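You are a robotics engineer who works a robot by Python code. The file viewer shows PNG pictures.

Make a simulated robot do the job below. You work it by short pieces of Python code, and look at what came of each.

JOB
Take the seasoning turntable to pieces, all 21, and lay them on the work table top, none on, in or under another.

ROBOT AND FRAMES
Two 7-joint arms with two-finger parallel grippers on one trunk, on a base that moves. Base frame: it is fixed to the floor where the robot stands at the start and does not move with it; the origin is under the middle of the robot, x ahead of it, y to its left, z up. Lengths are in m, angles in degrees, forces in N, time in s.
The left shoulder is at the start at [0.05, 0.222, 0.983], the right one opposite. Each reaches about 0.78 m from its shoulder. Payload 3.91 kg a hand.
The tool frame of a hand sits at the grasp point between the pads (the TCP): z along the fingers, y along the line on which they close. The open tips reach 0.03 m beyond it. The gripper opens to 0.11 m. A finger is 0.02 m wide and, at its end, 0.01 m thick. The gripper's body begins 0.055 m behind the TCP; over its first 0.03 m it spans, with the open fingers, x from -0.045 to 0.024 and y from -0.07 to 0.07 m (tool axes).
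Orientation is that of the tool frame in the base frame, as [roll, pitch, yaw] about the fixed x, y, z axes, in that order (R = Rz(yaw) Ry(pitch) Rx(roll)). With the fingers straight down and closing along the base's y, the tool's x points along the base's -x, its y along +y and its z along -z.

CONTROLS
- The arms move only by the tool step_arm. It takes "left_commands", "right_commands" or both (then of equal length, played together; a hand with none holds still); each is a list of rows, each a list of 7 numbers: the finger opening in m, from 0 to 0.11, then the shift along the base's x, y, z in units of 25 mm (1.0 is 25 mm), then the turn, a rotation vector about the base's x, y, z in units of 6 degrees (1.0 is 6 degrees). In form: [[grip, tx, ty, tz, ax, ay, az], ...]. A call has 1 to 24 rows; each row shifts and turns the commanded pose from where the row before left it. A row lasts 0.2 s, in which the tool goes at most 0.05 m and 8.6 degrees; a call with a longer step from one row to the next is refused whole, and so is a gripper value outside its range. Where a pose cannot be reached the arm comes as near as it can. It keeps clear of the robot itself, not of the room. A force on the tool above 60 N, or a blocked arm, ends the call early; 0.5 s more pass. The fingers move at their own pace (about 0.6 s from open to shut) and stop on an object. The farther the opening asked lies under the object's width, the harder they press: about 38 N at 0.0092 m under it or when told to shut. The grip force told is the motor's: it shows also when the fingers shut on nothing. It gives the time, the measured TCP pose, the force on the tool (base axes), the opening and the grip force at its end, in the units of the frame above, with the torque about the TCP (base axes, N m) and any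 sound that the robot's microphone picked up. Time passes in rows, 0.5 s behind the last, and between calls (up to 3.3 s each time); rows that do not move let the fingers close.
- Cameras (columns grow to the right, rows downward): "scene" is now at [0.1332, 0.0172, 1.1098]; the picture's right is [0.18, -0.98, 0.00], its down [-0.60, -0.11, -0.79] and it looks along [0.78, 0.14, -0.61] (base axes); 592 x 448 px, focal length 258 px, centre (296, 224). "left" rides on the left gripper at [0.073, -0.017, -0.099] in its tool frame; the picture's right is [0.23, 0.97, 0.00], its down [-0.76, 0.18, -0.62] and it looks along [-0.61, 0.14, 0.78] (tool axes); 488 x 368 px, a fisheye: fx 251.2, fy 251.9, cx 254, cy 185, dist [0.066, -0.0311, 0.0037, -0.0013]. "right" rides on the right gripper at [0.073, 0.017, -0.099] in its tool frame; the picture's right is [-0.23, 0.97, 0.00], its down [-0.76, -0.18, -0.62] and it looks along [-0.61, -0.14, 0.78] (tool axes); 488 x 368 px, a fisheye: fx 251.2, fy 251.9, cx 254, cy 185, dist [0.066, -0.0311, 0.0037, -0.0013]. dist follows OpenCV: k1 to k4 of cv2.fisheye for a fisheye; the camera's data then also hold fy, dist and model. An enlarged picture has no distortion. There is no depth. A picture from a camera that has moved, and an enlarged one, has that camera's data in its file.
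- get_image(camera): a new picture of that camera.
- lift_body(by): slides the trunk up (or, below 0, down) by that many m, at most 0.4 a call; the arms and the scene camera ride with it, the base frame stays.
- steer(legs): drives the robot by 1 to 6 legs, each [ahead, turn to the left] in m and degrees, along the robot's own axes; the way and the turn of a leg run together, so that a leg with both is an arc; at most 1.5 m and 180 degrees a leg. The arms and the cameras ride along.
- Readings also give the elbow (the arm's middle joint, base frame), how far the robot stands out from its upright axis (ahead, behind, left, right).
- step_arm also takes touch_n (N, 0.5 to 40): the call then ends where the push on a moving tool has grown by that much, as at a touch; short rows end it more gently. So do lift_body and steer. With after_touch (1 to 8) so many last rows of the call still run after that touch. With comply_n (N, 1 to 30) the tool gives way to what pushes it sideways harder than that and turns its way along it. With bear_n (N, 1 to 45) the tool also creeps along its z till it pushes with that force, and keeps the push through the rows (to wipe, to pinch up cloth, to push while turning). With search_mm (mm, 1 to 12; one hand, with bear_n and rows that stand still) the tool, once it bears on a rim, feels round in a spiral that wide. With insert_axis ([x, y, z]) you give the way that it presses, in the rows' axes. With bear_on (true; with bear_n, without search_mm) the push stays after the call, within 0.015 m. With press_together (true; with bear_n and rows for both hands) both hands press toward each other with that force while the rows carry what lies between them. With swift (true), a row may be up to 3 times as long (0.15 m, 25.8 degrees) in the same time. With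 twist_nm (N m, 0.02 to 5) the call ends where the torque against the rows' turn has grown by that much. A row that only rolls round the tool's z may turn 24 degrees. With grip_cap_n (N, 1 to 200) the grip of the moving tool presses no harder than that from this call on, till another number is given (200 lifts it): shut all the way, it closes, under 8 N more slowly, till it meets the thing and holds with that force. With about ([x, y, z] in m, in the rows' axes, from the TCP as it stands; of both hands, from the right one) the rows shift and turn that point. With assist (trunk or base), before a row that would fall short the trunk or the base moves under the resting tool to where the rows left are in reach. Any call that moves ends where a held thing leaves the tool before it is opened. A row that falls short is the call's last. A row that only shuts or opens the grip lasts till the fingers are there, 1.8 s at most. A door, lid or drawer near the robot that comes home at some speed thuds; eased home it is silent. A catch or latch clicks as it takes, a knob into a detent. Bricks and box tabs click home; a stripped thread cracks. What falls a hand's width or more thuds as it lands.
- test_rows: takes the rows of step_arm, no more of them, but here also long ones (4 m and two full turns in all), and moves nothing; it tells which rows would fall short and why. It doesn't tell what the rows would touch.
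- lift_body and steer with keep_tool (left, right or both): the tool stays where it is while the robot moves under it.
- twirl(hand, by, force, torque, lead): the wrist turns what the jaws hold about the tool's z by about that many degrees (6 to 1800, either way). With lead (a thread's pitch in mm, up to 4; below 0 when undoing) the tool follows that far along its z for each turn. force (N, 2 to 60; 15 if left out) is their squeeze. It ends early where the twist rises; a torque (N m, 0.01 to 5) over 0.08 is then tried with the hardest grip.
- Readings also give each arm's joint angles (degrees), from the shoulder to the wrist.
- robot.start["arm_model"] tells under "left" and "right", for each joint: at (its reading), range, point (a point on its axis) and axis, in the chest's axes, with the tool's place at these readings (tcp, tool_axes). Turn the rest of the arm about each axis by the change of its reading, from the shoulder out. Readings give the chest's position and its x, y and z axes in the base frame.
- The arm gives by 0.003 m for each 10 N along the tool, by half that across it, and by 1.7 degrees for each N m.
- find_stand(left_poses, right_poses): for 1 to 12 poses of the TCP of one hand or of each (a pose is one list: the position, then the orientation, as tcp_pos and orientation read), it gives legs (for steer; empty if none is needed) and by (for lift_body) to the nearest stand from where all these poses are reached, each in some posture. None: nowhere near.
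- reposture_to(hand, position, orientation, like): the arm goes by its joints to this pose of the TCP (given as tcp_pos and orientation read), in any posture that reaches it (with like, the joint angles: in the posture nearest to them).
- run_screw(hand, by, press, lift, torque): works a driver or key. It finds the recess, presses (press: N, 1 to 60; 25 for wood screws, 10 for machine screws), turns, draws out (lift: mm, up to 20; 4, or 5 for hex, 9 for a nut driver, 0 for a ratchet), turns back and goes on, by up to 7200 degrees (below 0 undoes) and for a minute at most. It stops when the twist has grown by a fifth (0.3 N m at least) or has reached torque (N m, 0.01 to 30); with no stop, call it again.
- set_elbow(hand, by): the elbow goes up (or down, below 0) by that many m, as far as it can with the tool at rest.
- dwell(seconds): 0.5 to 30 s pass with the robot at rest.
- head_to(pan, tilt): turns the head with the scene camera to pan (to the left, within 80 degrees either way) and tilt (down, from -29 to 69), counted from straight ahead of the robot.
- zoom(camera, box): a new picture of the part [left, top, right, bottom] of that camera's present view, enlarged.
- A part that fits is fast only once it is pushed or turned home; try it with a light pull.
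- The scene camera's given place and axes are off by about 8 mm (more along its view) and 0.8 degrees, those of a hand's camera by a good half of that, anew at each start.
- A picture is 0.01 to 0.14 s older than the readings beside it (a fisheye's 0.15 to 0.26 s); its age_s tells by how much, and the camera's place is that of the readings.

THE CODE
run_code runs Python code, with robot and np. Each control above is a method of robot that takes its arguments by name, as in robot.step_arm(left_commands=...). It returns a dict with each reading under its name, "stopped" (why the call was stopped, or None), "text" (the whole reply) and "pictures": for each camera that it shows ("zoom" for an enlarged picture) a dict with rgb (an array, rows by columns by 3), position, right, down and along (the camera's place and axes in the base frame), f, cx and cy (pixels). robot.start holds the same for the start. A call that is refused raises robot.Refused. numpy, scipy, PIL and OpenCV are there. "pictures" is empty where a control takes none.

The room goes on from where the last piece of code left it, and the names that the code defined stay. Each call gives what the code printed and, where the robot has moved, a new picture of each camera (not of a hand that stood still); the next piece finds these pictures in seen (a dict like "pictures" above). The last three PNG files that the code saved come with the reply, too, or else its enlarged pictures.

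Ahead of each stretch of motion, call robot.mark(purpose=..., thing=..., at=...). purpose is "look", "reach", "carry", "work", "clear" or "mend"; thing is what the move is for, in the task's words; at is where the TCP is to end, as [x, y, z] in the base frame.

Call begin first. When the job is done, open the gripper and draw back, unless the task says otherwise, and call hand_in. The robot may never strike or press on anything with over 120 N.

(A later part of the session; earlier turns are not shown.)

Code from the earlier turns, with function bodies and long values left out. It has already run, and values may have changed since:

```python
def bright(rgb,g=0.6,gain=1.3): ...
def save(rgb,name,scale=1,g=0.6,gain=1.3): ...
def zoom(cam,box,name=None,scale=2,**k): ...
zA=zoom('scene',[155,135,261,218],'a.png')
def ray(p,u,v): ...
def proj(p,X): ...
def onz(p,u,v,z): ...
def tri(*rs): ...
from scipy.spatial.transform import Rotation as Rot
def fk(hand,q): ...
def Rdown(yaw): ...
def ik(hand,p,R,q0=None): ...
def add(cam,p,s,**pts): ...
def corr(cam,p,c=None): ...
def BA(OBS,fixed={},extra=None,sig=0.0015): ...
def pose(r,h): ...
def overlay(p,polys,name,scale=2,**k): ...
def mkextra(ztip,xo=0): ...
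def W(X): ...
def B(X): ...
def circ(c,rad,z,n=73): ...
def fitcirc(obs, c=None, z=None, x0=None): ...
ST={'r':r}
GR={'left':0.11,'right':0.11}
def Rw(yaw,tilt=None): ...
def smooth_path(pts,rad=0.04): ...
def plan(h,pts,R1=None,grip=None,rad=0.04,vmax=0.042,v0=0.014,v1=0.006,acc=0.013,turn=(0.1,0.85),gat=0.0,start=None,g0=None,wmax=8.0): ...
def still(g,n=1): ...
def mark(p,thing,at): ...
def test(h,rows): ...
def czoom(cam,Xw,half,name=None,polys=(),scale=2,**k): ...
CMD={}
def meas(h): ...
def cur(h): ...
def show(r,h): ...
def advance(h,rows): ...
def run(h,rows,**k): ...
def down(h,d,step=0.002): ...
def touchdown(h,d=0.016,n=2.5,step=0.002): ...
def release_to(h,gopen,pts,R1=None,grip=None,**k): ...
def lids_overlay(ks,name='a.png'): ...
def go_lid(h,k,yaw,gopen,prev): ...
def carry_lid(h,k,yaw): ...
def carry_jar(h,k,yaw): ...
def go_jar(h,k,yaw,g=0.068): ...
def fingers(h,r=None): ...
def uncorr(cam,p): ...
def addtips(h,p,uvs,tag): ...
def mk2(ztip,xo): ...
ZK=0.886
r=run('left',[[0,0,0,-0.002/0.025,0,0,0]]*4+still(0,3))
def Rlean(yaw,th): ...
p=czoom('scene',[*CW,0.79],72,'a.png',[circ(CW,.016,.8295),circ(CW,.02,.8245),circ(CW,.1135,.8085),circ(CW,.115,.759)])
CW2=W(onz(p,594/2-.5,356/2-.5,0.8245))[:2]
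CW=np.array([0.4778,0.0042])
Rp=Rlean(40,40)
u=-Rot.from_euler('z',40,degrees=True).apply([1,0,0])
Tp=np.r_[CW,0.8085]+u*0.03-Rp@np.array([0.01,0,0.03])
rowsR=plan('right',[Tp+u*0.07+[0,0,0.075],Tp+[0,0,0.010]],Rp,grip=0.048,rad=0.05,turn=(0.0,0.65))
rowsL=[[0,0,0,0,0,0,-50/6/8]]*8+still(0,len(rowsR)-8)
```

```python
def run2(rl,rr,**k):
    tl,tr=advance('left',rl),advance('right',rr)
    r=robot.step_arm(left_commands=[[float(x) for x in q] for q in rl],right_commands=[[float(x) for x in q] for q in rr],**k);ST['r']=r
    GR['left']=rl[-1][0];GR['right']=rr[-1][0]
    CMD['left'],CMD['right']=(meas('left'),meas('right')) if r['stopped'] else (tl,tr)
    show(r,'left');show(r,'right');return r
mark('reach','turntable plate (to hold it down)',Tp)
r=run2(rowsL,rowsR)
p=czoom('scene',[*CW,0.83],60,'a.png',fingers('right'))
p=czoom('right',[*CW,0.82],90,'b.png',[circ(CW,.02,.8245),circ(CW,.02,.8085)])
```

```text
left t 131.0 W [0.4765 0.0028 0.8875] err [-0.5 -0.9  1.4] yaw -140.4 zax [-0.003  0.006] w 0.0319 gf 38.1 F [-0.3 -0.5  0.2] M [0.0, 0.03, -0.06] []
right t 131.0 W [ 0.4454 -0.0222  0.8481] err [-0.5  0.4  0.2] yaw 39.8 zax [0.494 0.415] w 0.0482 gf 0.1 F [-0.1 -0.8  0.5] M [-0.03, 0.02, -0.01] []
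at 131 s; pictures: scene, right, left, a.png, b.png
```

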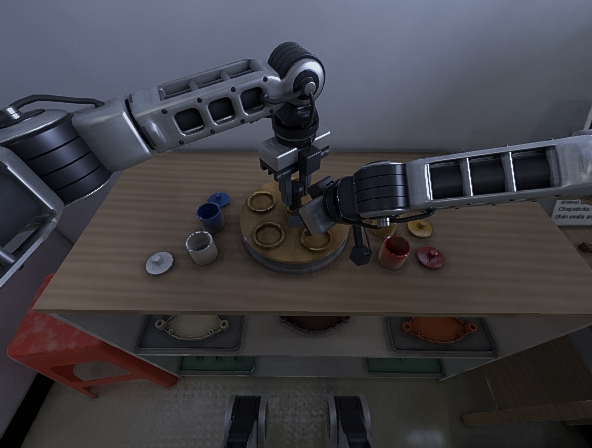

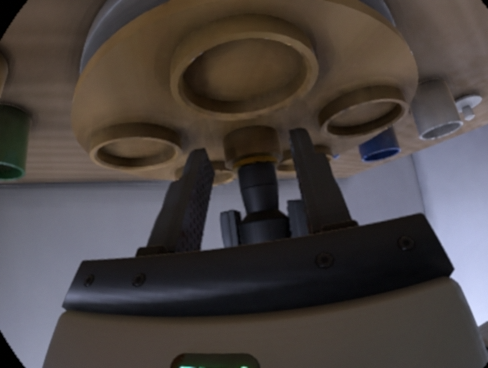

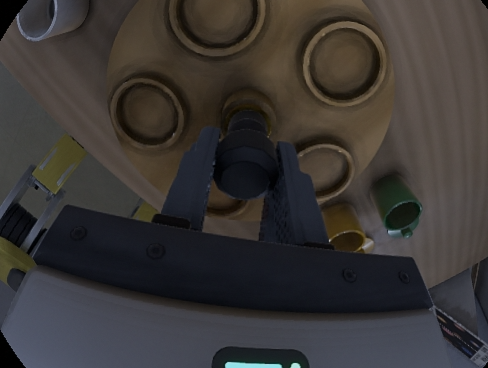

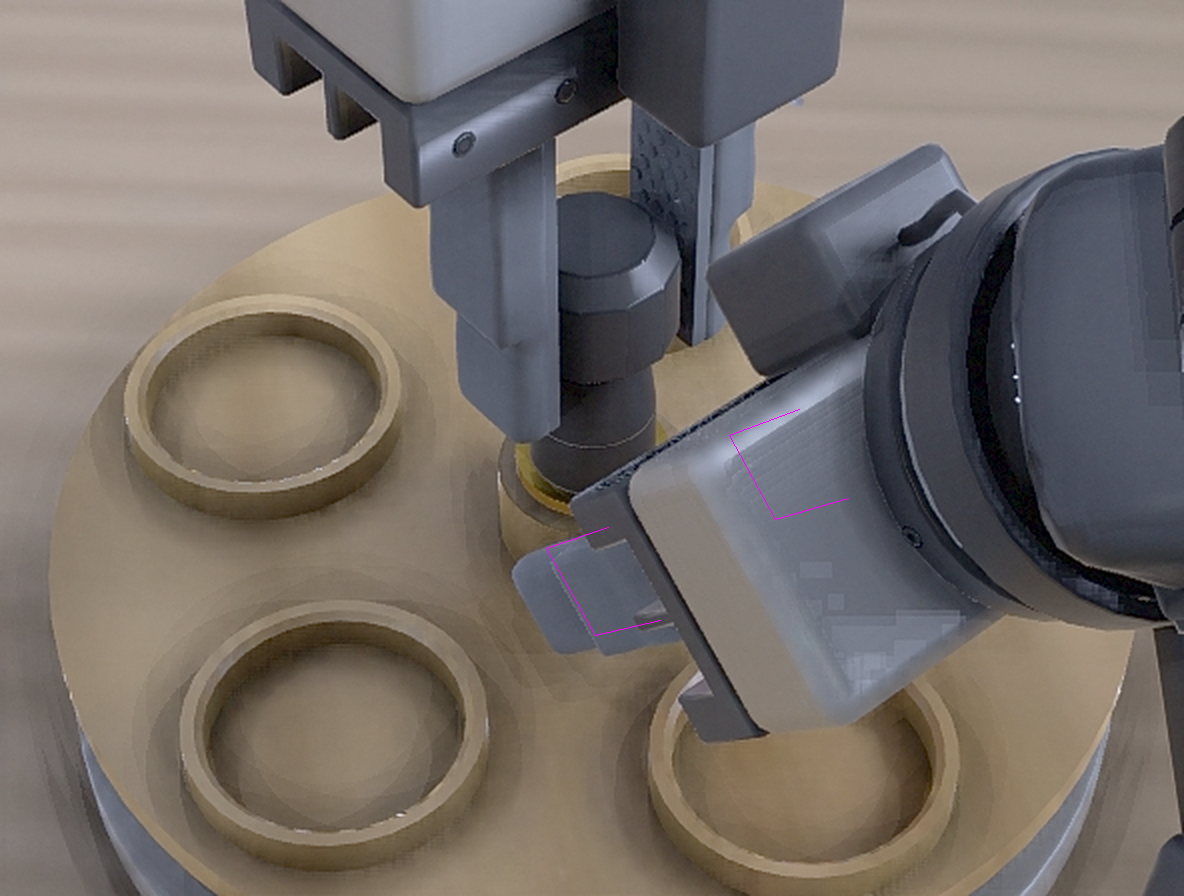

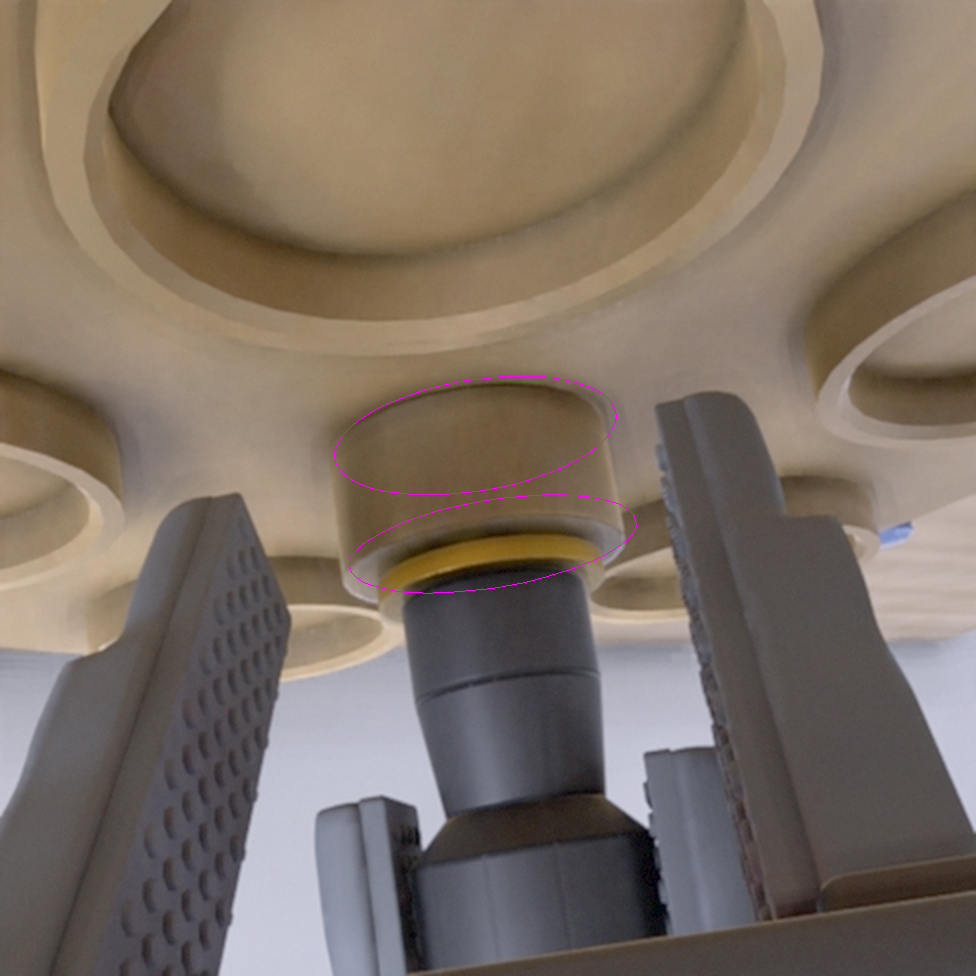

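```python
mark('work','turntable plate (hold it down)',Tp)
r=run('right',down('right',0.016)+[[0.048,0,0,-0.0016/0.025,0,0,0]]*3,touch_n=3,after_touch=3)
show(r,'left')
```

```text
right t 133.7 W [ 0.4444 -0.0224  0.8376] err [-1.5  0.1 10.5] yaw 39.9 zax [0.499 0.417] w 0.0477 gf 0.0 F [-1.2 -1.1 10.1] M [0.04, -0.08, -0.01] ['a touch in row 8; it went on from row 9']
left t 133.7 W [0.4765 0.0028 0.8875] err [-0.5 -0.9  1.4] yaw -140.4 zax [-0.003  0.006] w 0.0319 gf 37.9 F [ 1.3  1.9 -0.2] M [-0.01, 0.04, -0.01] ['a touch in row 8; it went on from row 9']
at 134 s; pictures: scene, right
```

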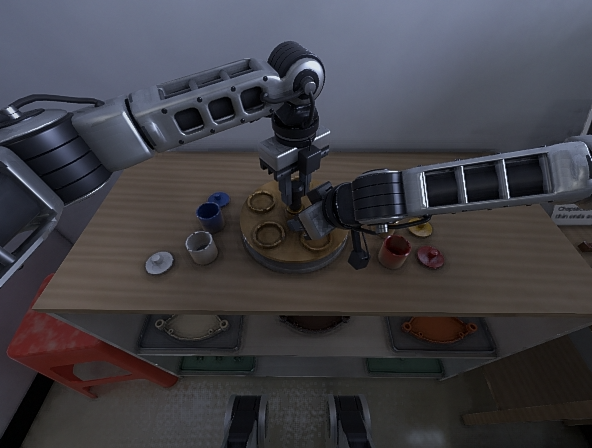

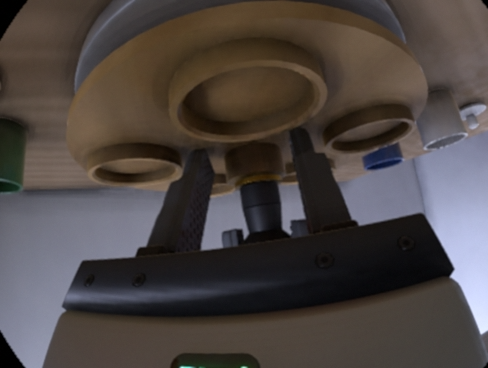

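```python
CMD['right']=(np.array([*Tp[:2],0.833]),Rp)
mark('work','centre knob',[*CW,ZK+0.018])
rl=[[0,0,0,0.0015/0.025,0,0,0]]*12
rr=[[0.048,0,0,-0.001/0.025,0,0,0]]*5+still(0.048,7)
r=run2(rl,rr,touch_n=40)
p=czoom('right',[*CW,0.84],70,'b.png',[circ(CW,.02,.8245),circ(CW,.02,.8085)])
```

```text
left t 136.4 W [0.4768 0.0045 0.8867] err [ -0.2   0.8 -17.4] yaw -140.3 zax [-0.004  0.008] w 0.0319 gf 38.6 F [  3.7  -2.  -35.1] M [-0.07, -0.38, 0.01] []
right t 136.4 W [ 0.4457 -0.0206  0.8359] err [-0.2  1.9  7.9] yaw 40.4 zax [0.502 0.428] w 0.0477 gf 0.0 F [-2.8 -0.6 21.1] M [0.08, -0.18, 0.13] []
at 137 s; pictures: scene, b.png
```

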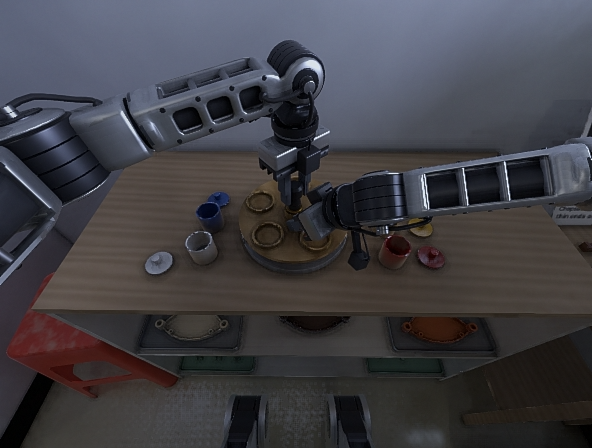

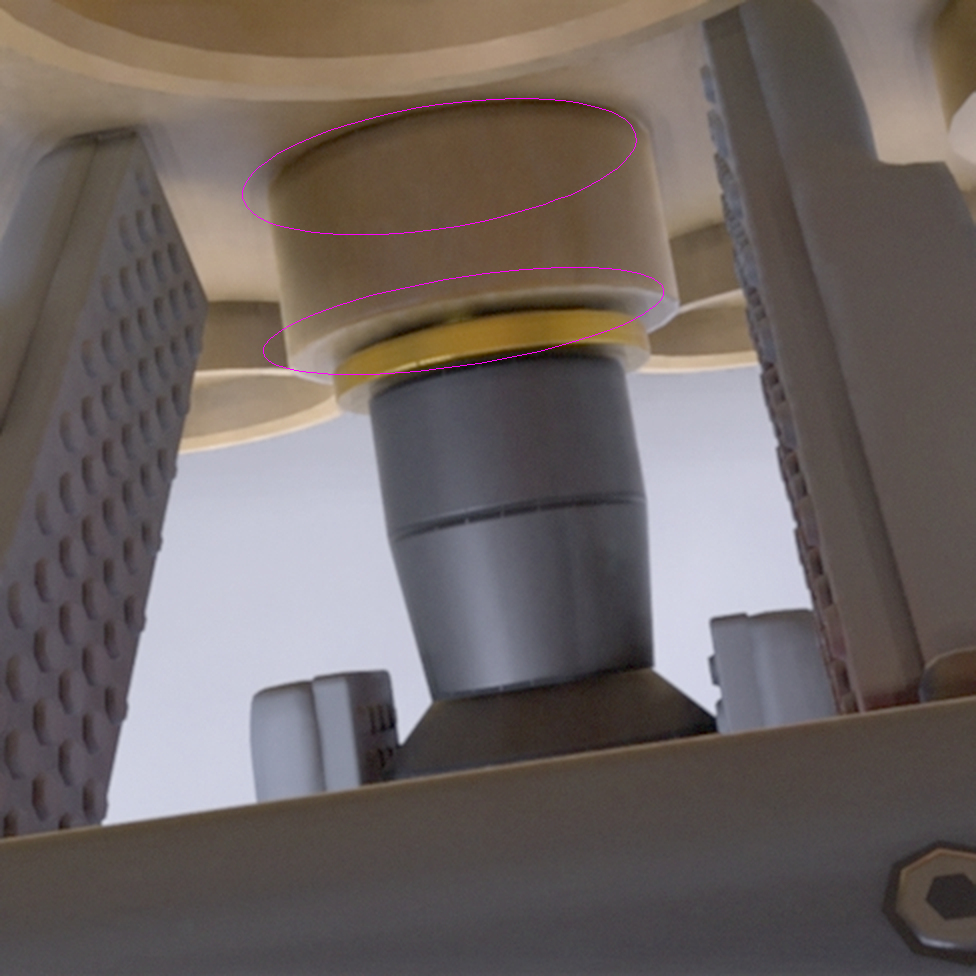

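```python
import os
print(sorted(os.listdir('.'))[-70:])
p=czoom('right',[*CW,0.829],28,'b.png',g=0.5,gain=1.8)
# angle between the two roller brackets seen at the start
for uv in [(410,775),(868,698)]:
    q=W(onz(corr('scene',zA),uv[0]/2,uv[1]/2,0.782))[:2]-CW;print(q,np.linalg.norm(q),np.degrees(np.arctan2(q[1],q[0])))
```

```text
['.link', '.mark', '.new', '.shown', 'a.png', 'b.png', 'c.png', 'now.json', 'pics', 'printed.txt']
[-0.1035  0.0228] 0.10599418848592622 167.60458457632416
[-0.0792 -0.0693] 0.1052391403602785 -138.78843306165248
at 137 s; pictures: b.png
```

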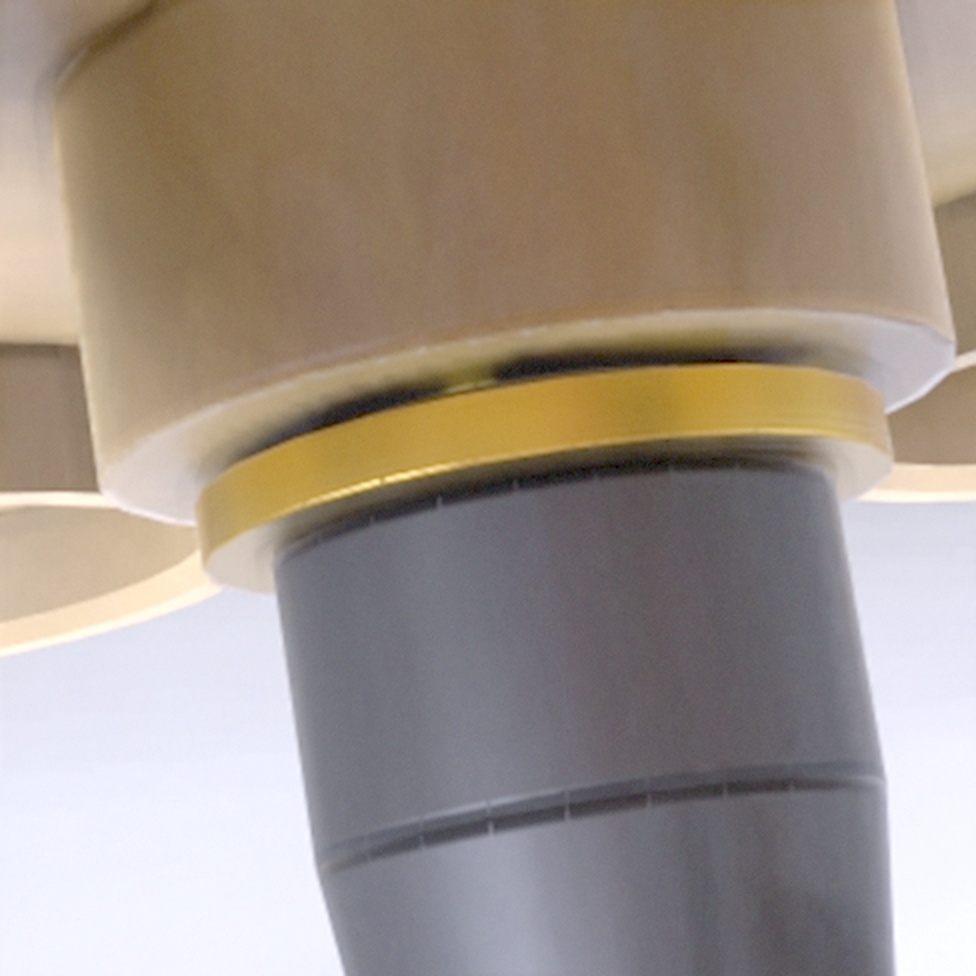

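```python
Tb=Tp+u*0.085+[0,0,0.03]
mark('clear','turntable plate',Tb)
rl=[[0,0,0,-0.0029/0.025,0,0,0]]*6
r=run('left',rl)
r=run('right',plan('right',[Tp+[0,0,0.03]+u*0.005,Tb],rad=0.03,v0=0.006))
pg0=czoom('right',[*CW,0.829],22,'a.png',g=0.5,gain=1.8)
mark('work','centre knob',[*CW,ZK+0.002])
r=robot.twirl(hand='left',by=-360,force=20,lead=-1.5);ST['r']=r;CMD['left']=meas('left');show(r,'left');print(r['left_joint angles'])
pg1=czoom('right',[*CW,0.829],22,'b.png',g=0.5,gain=1.8)
```

```text
left t 137.9 W [0.4769 0.0048 0.8866] err [-0.1  1.1 -0.1] yaw -140.4 zax [-0.007  0.006] w 0.0319 gf 37.7 F [ 1.4  2.8 -2.6] M [0.01, 0.19, -0.01] []
right t 139.6 W [ 0.3799 -0.0766  0.867 ] err [-0.9  0.6 -0.9] yaw 39.8 zax [0.494 0.415] w 0.0479 gf 0.0 F [-0.   0.3 -0.2] M [0.01, -0.02, -0.02] []
left t 168.6 W [0.4768 0.0051 0.889 ] err [0. 0. 0.] yaw -140.1 zax [-0.008 -0.004] w 0.0503 gf 0.2 F [-0.7  0.3 -1.1] M [-0.01, 0.01, 0.02] ['fingers rolled: -360.0', 'strokes: 3']
[81.6, 11.2, -81.6, 78.3, -99.1, 94.8, 106.0]
at 169 s; pictures: scene, right, left, a.png, b.png
```

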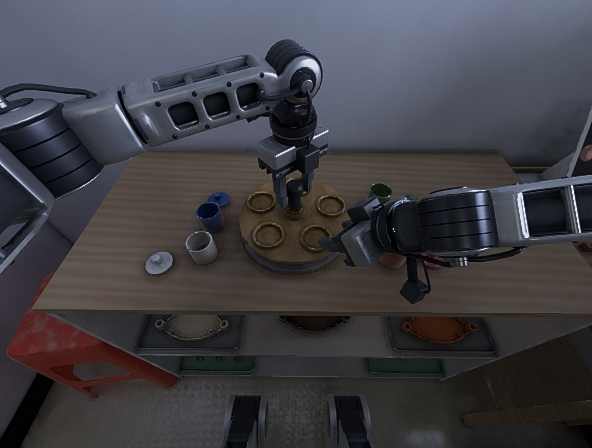

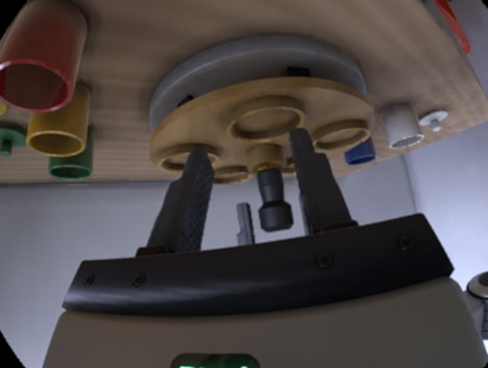

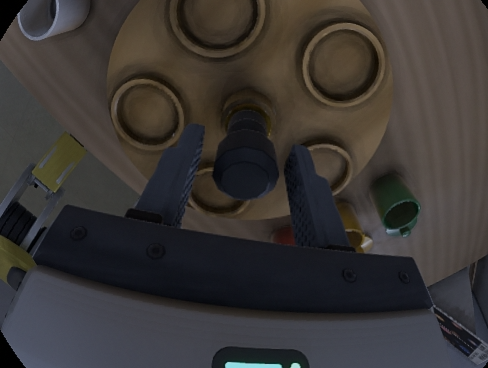

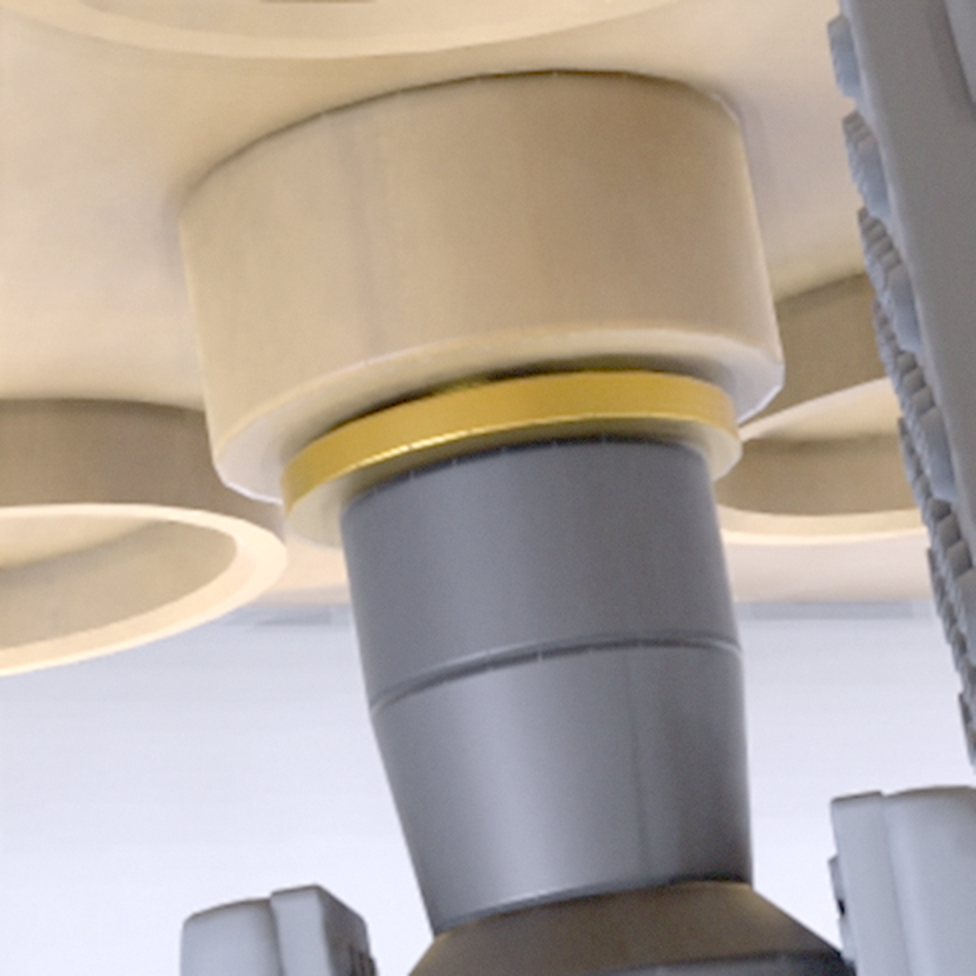

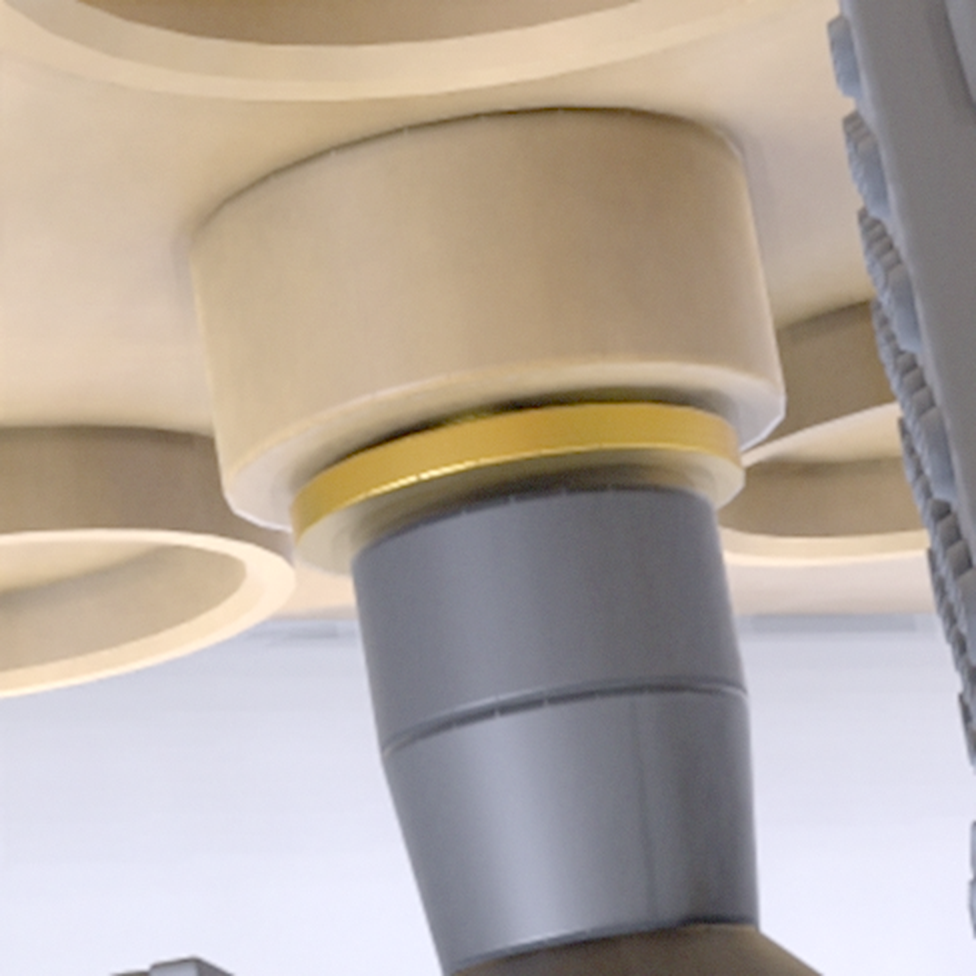

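```python
mark('work','centre knob',[*CW,ZK+0.01])
r=robot.twirl(hand='left',by=-1800,force=20,lead=-1.5);ST['r']=r;CMD['left']=meas('left');show(r,'left');print(r['left_joint angles'])
pg1=czoom('right',[*CW,0.835],26,'b.png',g=0.5,gain=1.8)
```

```text
left t 240.0 W [0.4766 0.0053 0.8914] err [0. 0. 0.] yaw -90.0 zax [ 0.002 -0.007] w 0.0503 gf 0.0 F [-0.1  0.4  0.1] M [0.0, 0.0, 0.02] ['fingers rolled: -950.0', 'strokes: 6']
[82.7, 11.5, -82.7, 78.8, -98.2, 93.9, 156.4]
at 240 s; pictures: scene, left, b.png
```

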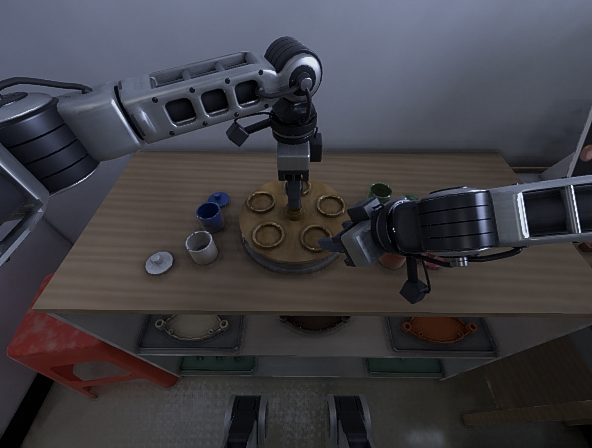

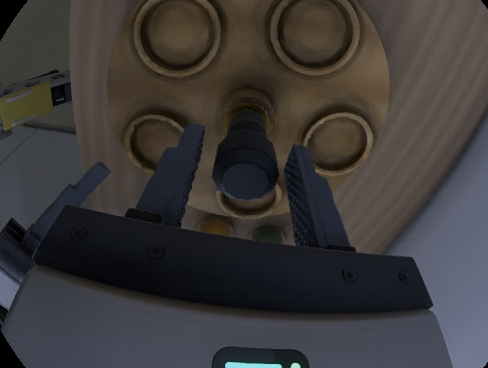

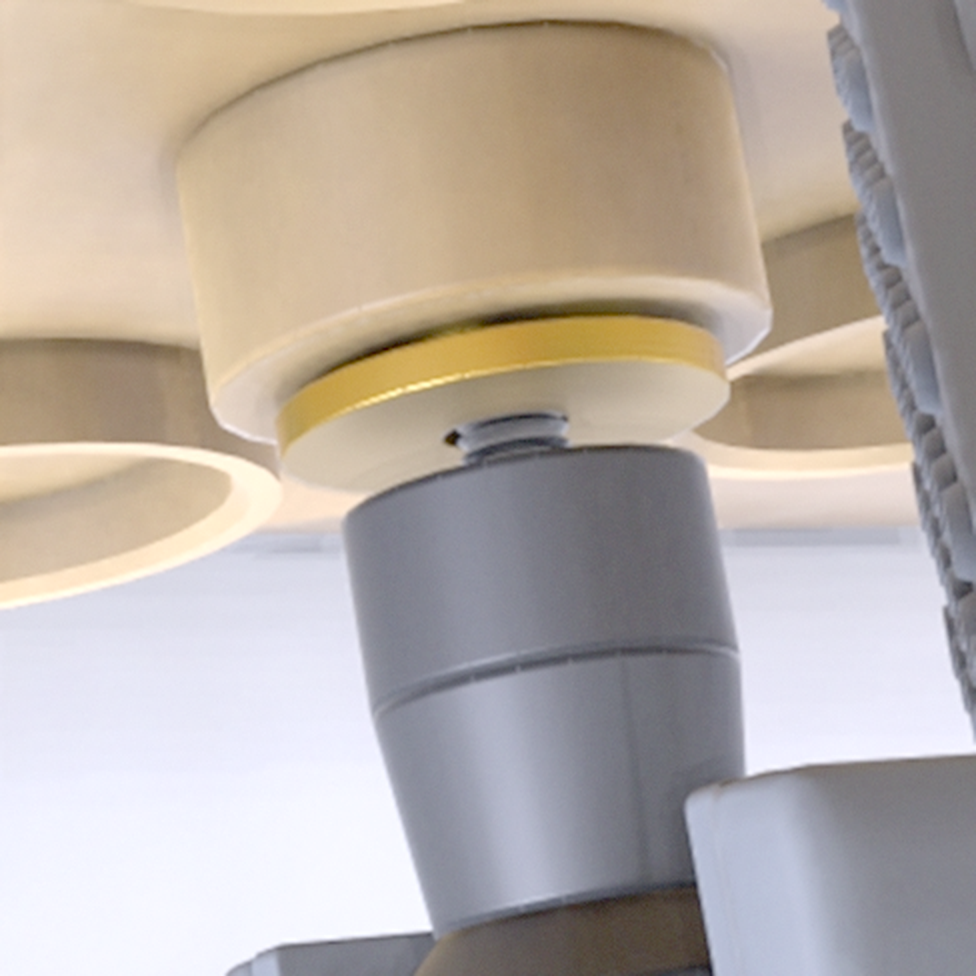

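```python
r=robot.twirl(hand='left',by=-1800,force=20,lead=-1.3);ST['r']=r;CMD['left']=meas('left');show(r,'left');print(r['left_joint angles'])
pg1=czoom('right',[*CW,0.838],30,'b.png',g=0.5,gain=1.8)
```

```text
left t 256.6 W [0.4773 0.0063 0.8979] err [0. 0. 0.] yaw -99.9 zax [0.002 0.001] w 0.0322 gf 18.5 F [ 0.2  0.1 -0.8] M [-0.01, 0.0, 0.04] ['fingers rolled: -170.0', 'strokes: 2', 'stopped: it has come off its thread and is still held']
[83.6, 11.5, -82.9, 78.8, -97.5, 94.4, 146.7]
at 257 s; pictures: scene, left, b.png
```

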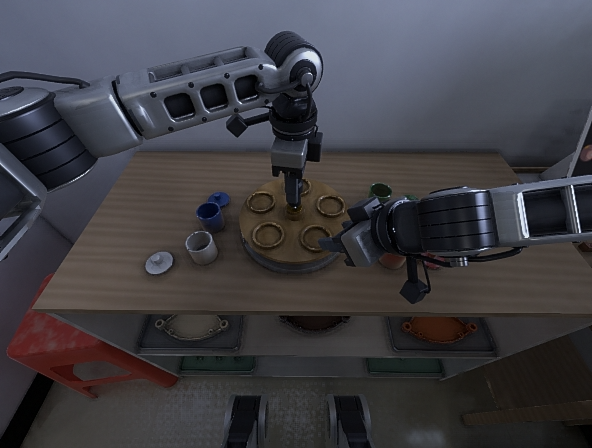

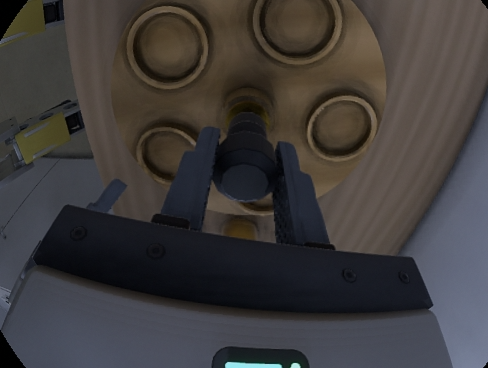

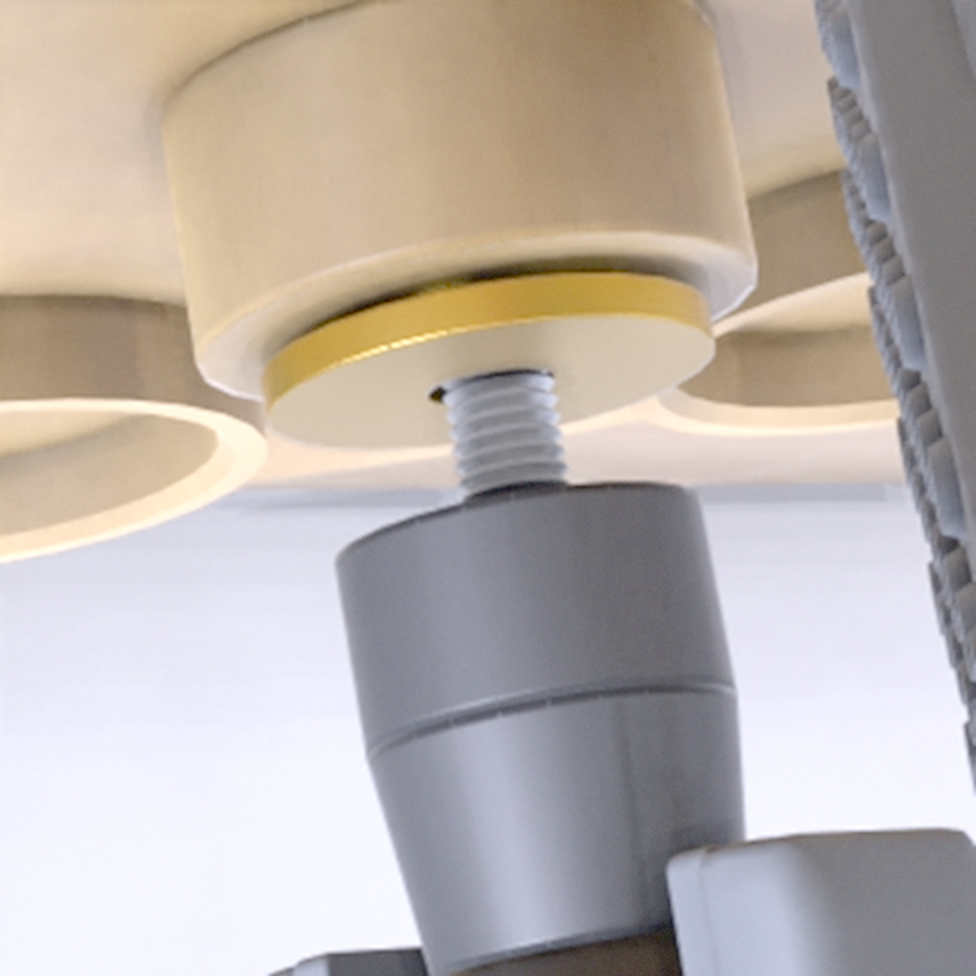

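```python
GR['left']=0.0
DK=(0.385,0.355)
mark('carry','centre knob',[*DK,0.816])
P,R=cur('left')
r=run('left',plan('left',[P+[0,0,0.025]],v0=0.006,acc=0.005),grip_cap_n=25)
pg1=czoom('right',[*CW,0.845],36,'b.png',g=0.5,gain=1.8)
```

```text
left t 257.6 W [0.476  0.0061 0.9218] err [-1.3 -0.2 -1.1] yaw -99.9 zax [0.002 0.001] w 0.0321 gf 22.5 F [-0.8  0.3 -0.3] M [0.02, 0.02, 0.0] []
at 258 s; pictures: scene, left, b.png
```

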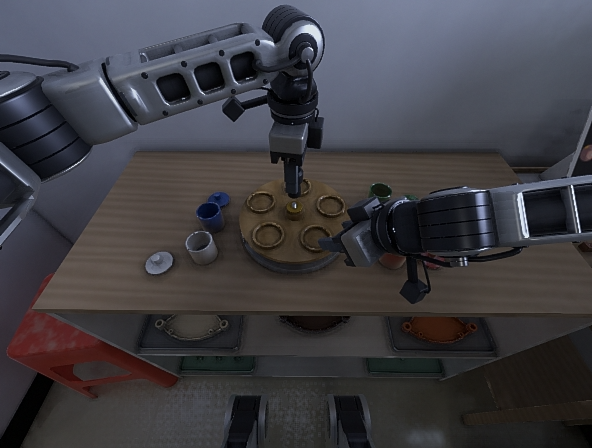

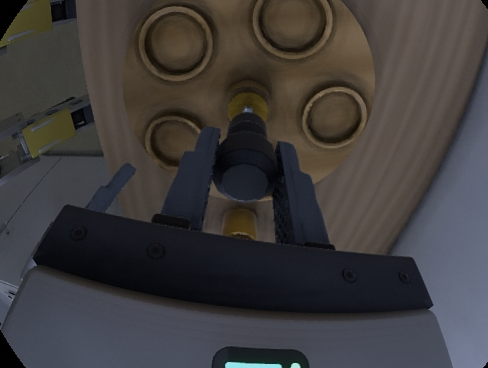

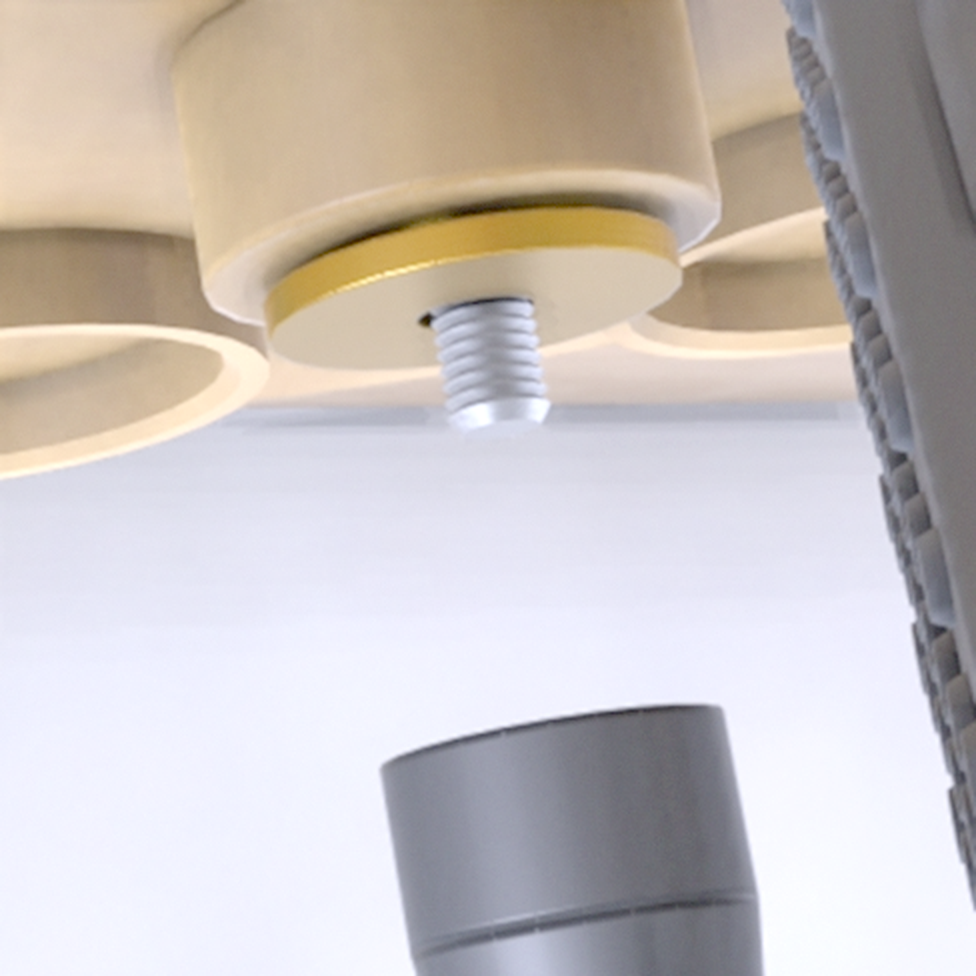

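```python
r=run('left',plan('left',[[*DK,0.925],[*DK,0.817+0.007]],Rw(200),rad=0.08))
r=touchdown('left')
ps=czoom('scene',[*CW,0.83],28,'a.png',[circ(CW,.016,.8295),circ(CW,.02,.8245),circ(CW,.004,.8385)])
pr=czoom('right',[*CW,0.829],26,'b.png',[circ(CW,.016,.8295),circ(CW,.02,.8245),circ(CW,.004,.8385)])
pk=czoom('scene',[*DK,0.79],40,'c.png')
```

```text
left t 260.7 W [0.386  0.3551 0.8241] err [1.  0.1 0.1] yaw -159.9 zax [-0.002  0.001] w 0.0321 gf 23.0 F [1.  0.2 0.1] M [0.01, 0.01, 0.03] []
left t 262.3 W [0.385  0.3545 0.8155] err [0. 0. 0.] yaw -159.9 zax [-0.001  0.003] w 0.0321 gf 23.0 F [ 0.5 -0.4 -0.6] M [0.02, -0.01, 0.0] ["stopped in row 6 (left hand): the force on the tool changed by as much as was asked; the commanded pose now lies on the row's line, as far along as the tool got"]
at 262 s; pictures: scene, left, a.png, b.png, c.png
```

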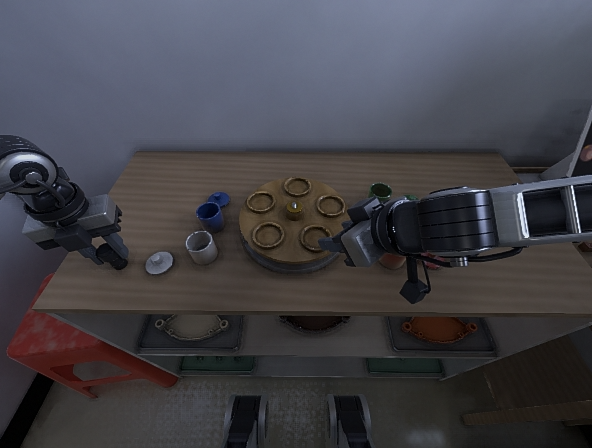

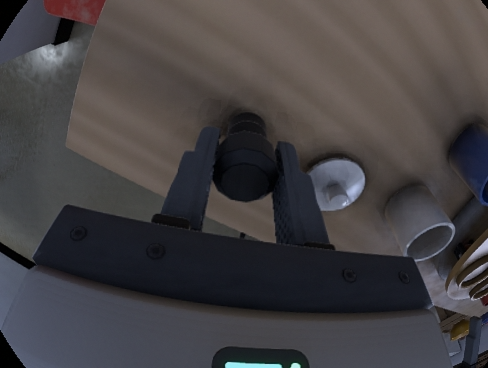

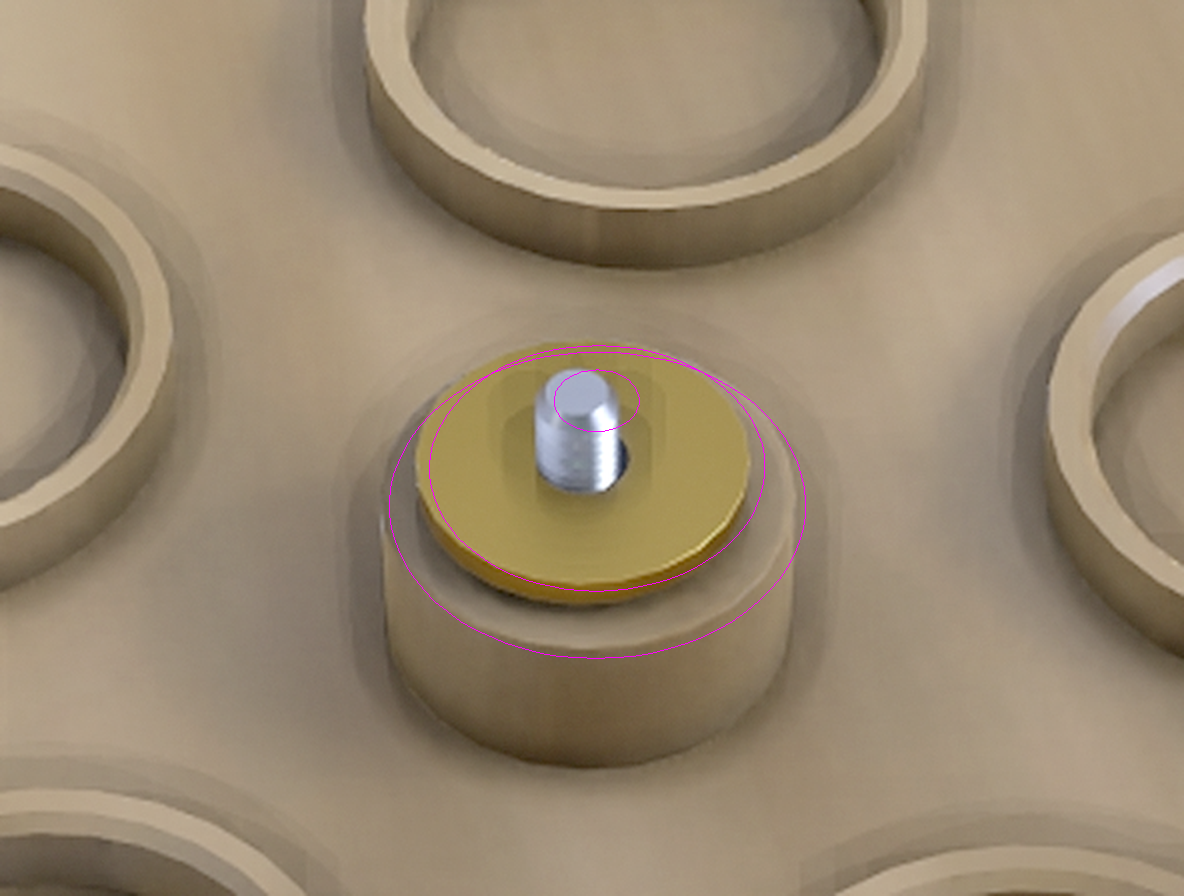

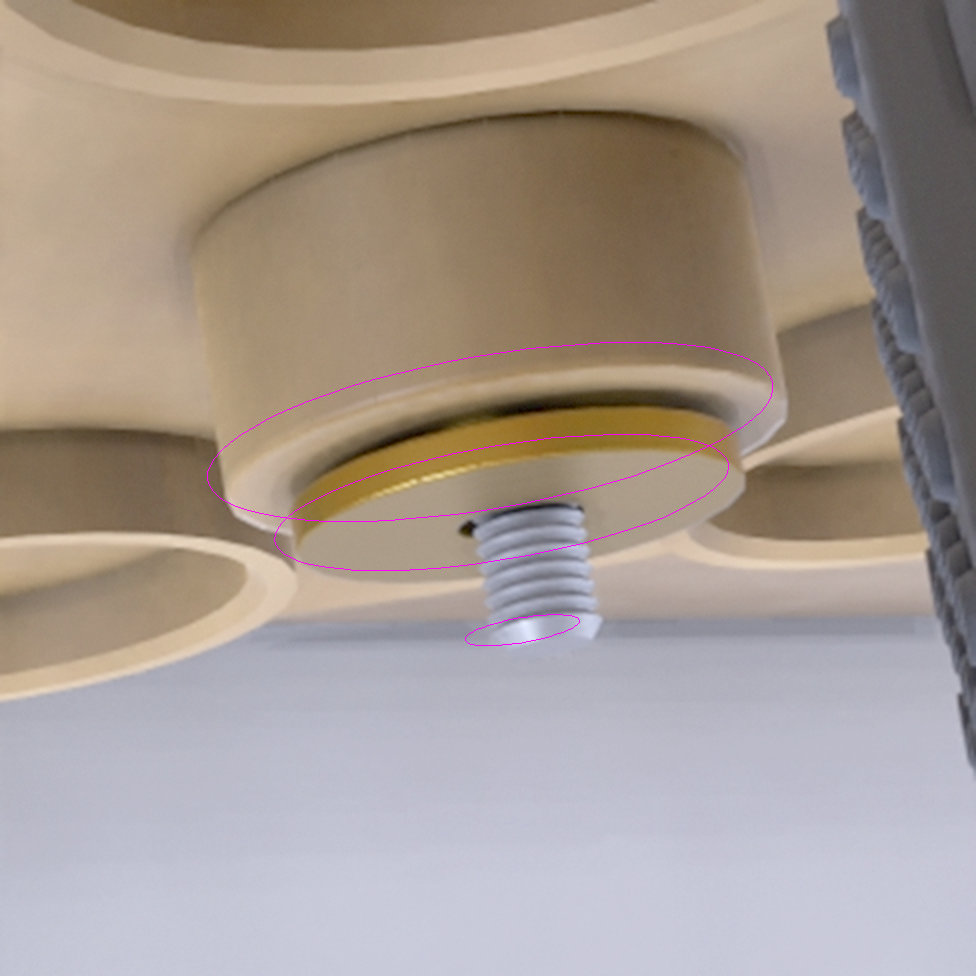

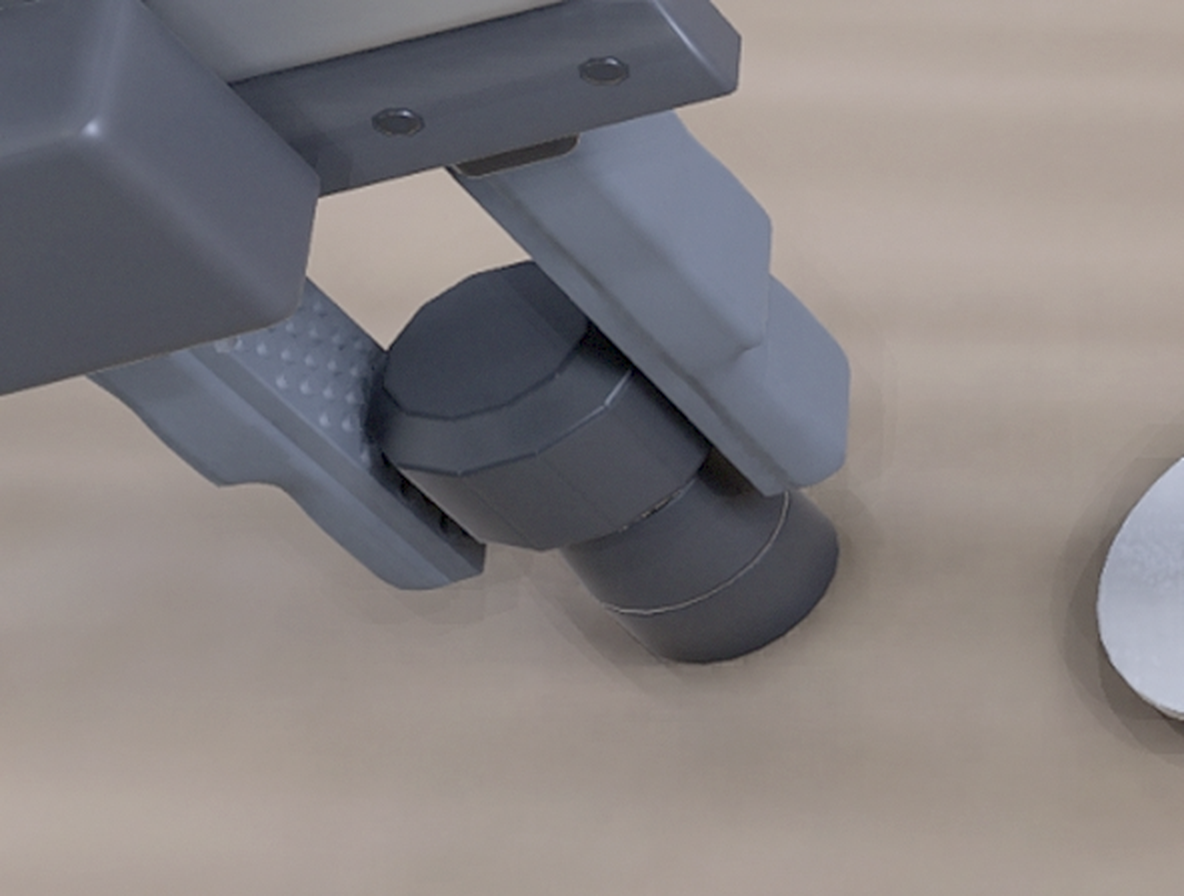

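```python
CW=np.array([0.4778,0.0055]);P,_=cur('left')
mark('clear','centre knob',[*DK,0.87])
rows=release_to('left',0.052,[[*DK,0.915],[*CW,0.915],[*CW,0.860]],Rw(210),grip=0.046,rad=[0.04,0.035],gat=0.35)
mark('reach','washer',[*CW,0.857])
r=run('left',rows)
pr=czoom('right',[*CW,0.829],36,'a.png',[circ(CW,.016,.8303)]+fingers('left'))
pl=czoom('left',[*CW,0.829],60,'b.png',[circ(CW,.016,.8303)]+fingers('left'))
```

```text
left t 266.3 W [0.4777 0.0047 0.8594] err [-0.1 -0.8 -0.6] yaw -150.2 zax [ 0.002 -0.001] w 0.0461 gf 0.0 F [-0.2 -0.3 -0.4] M [0.0, -0.02, 0.01] []
at 266 s; pictures: scene, left, a.png, b.png
```

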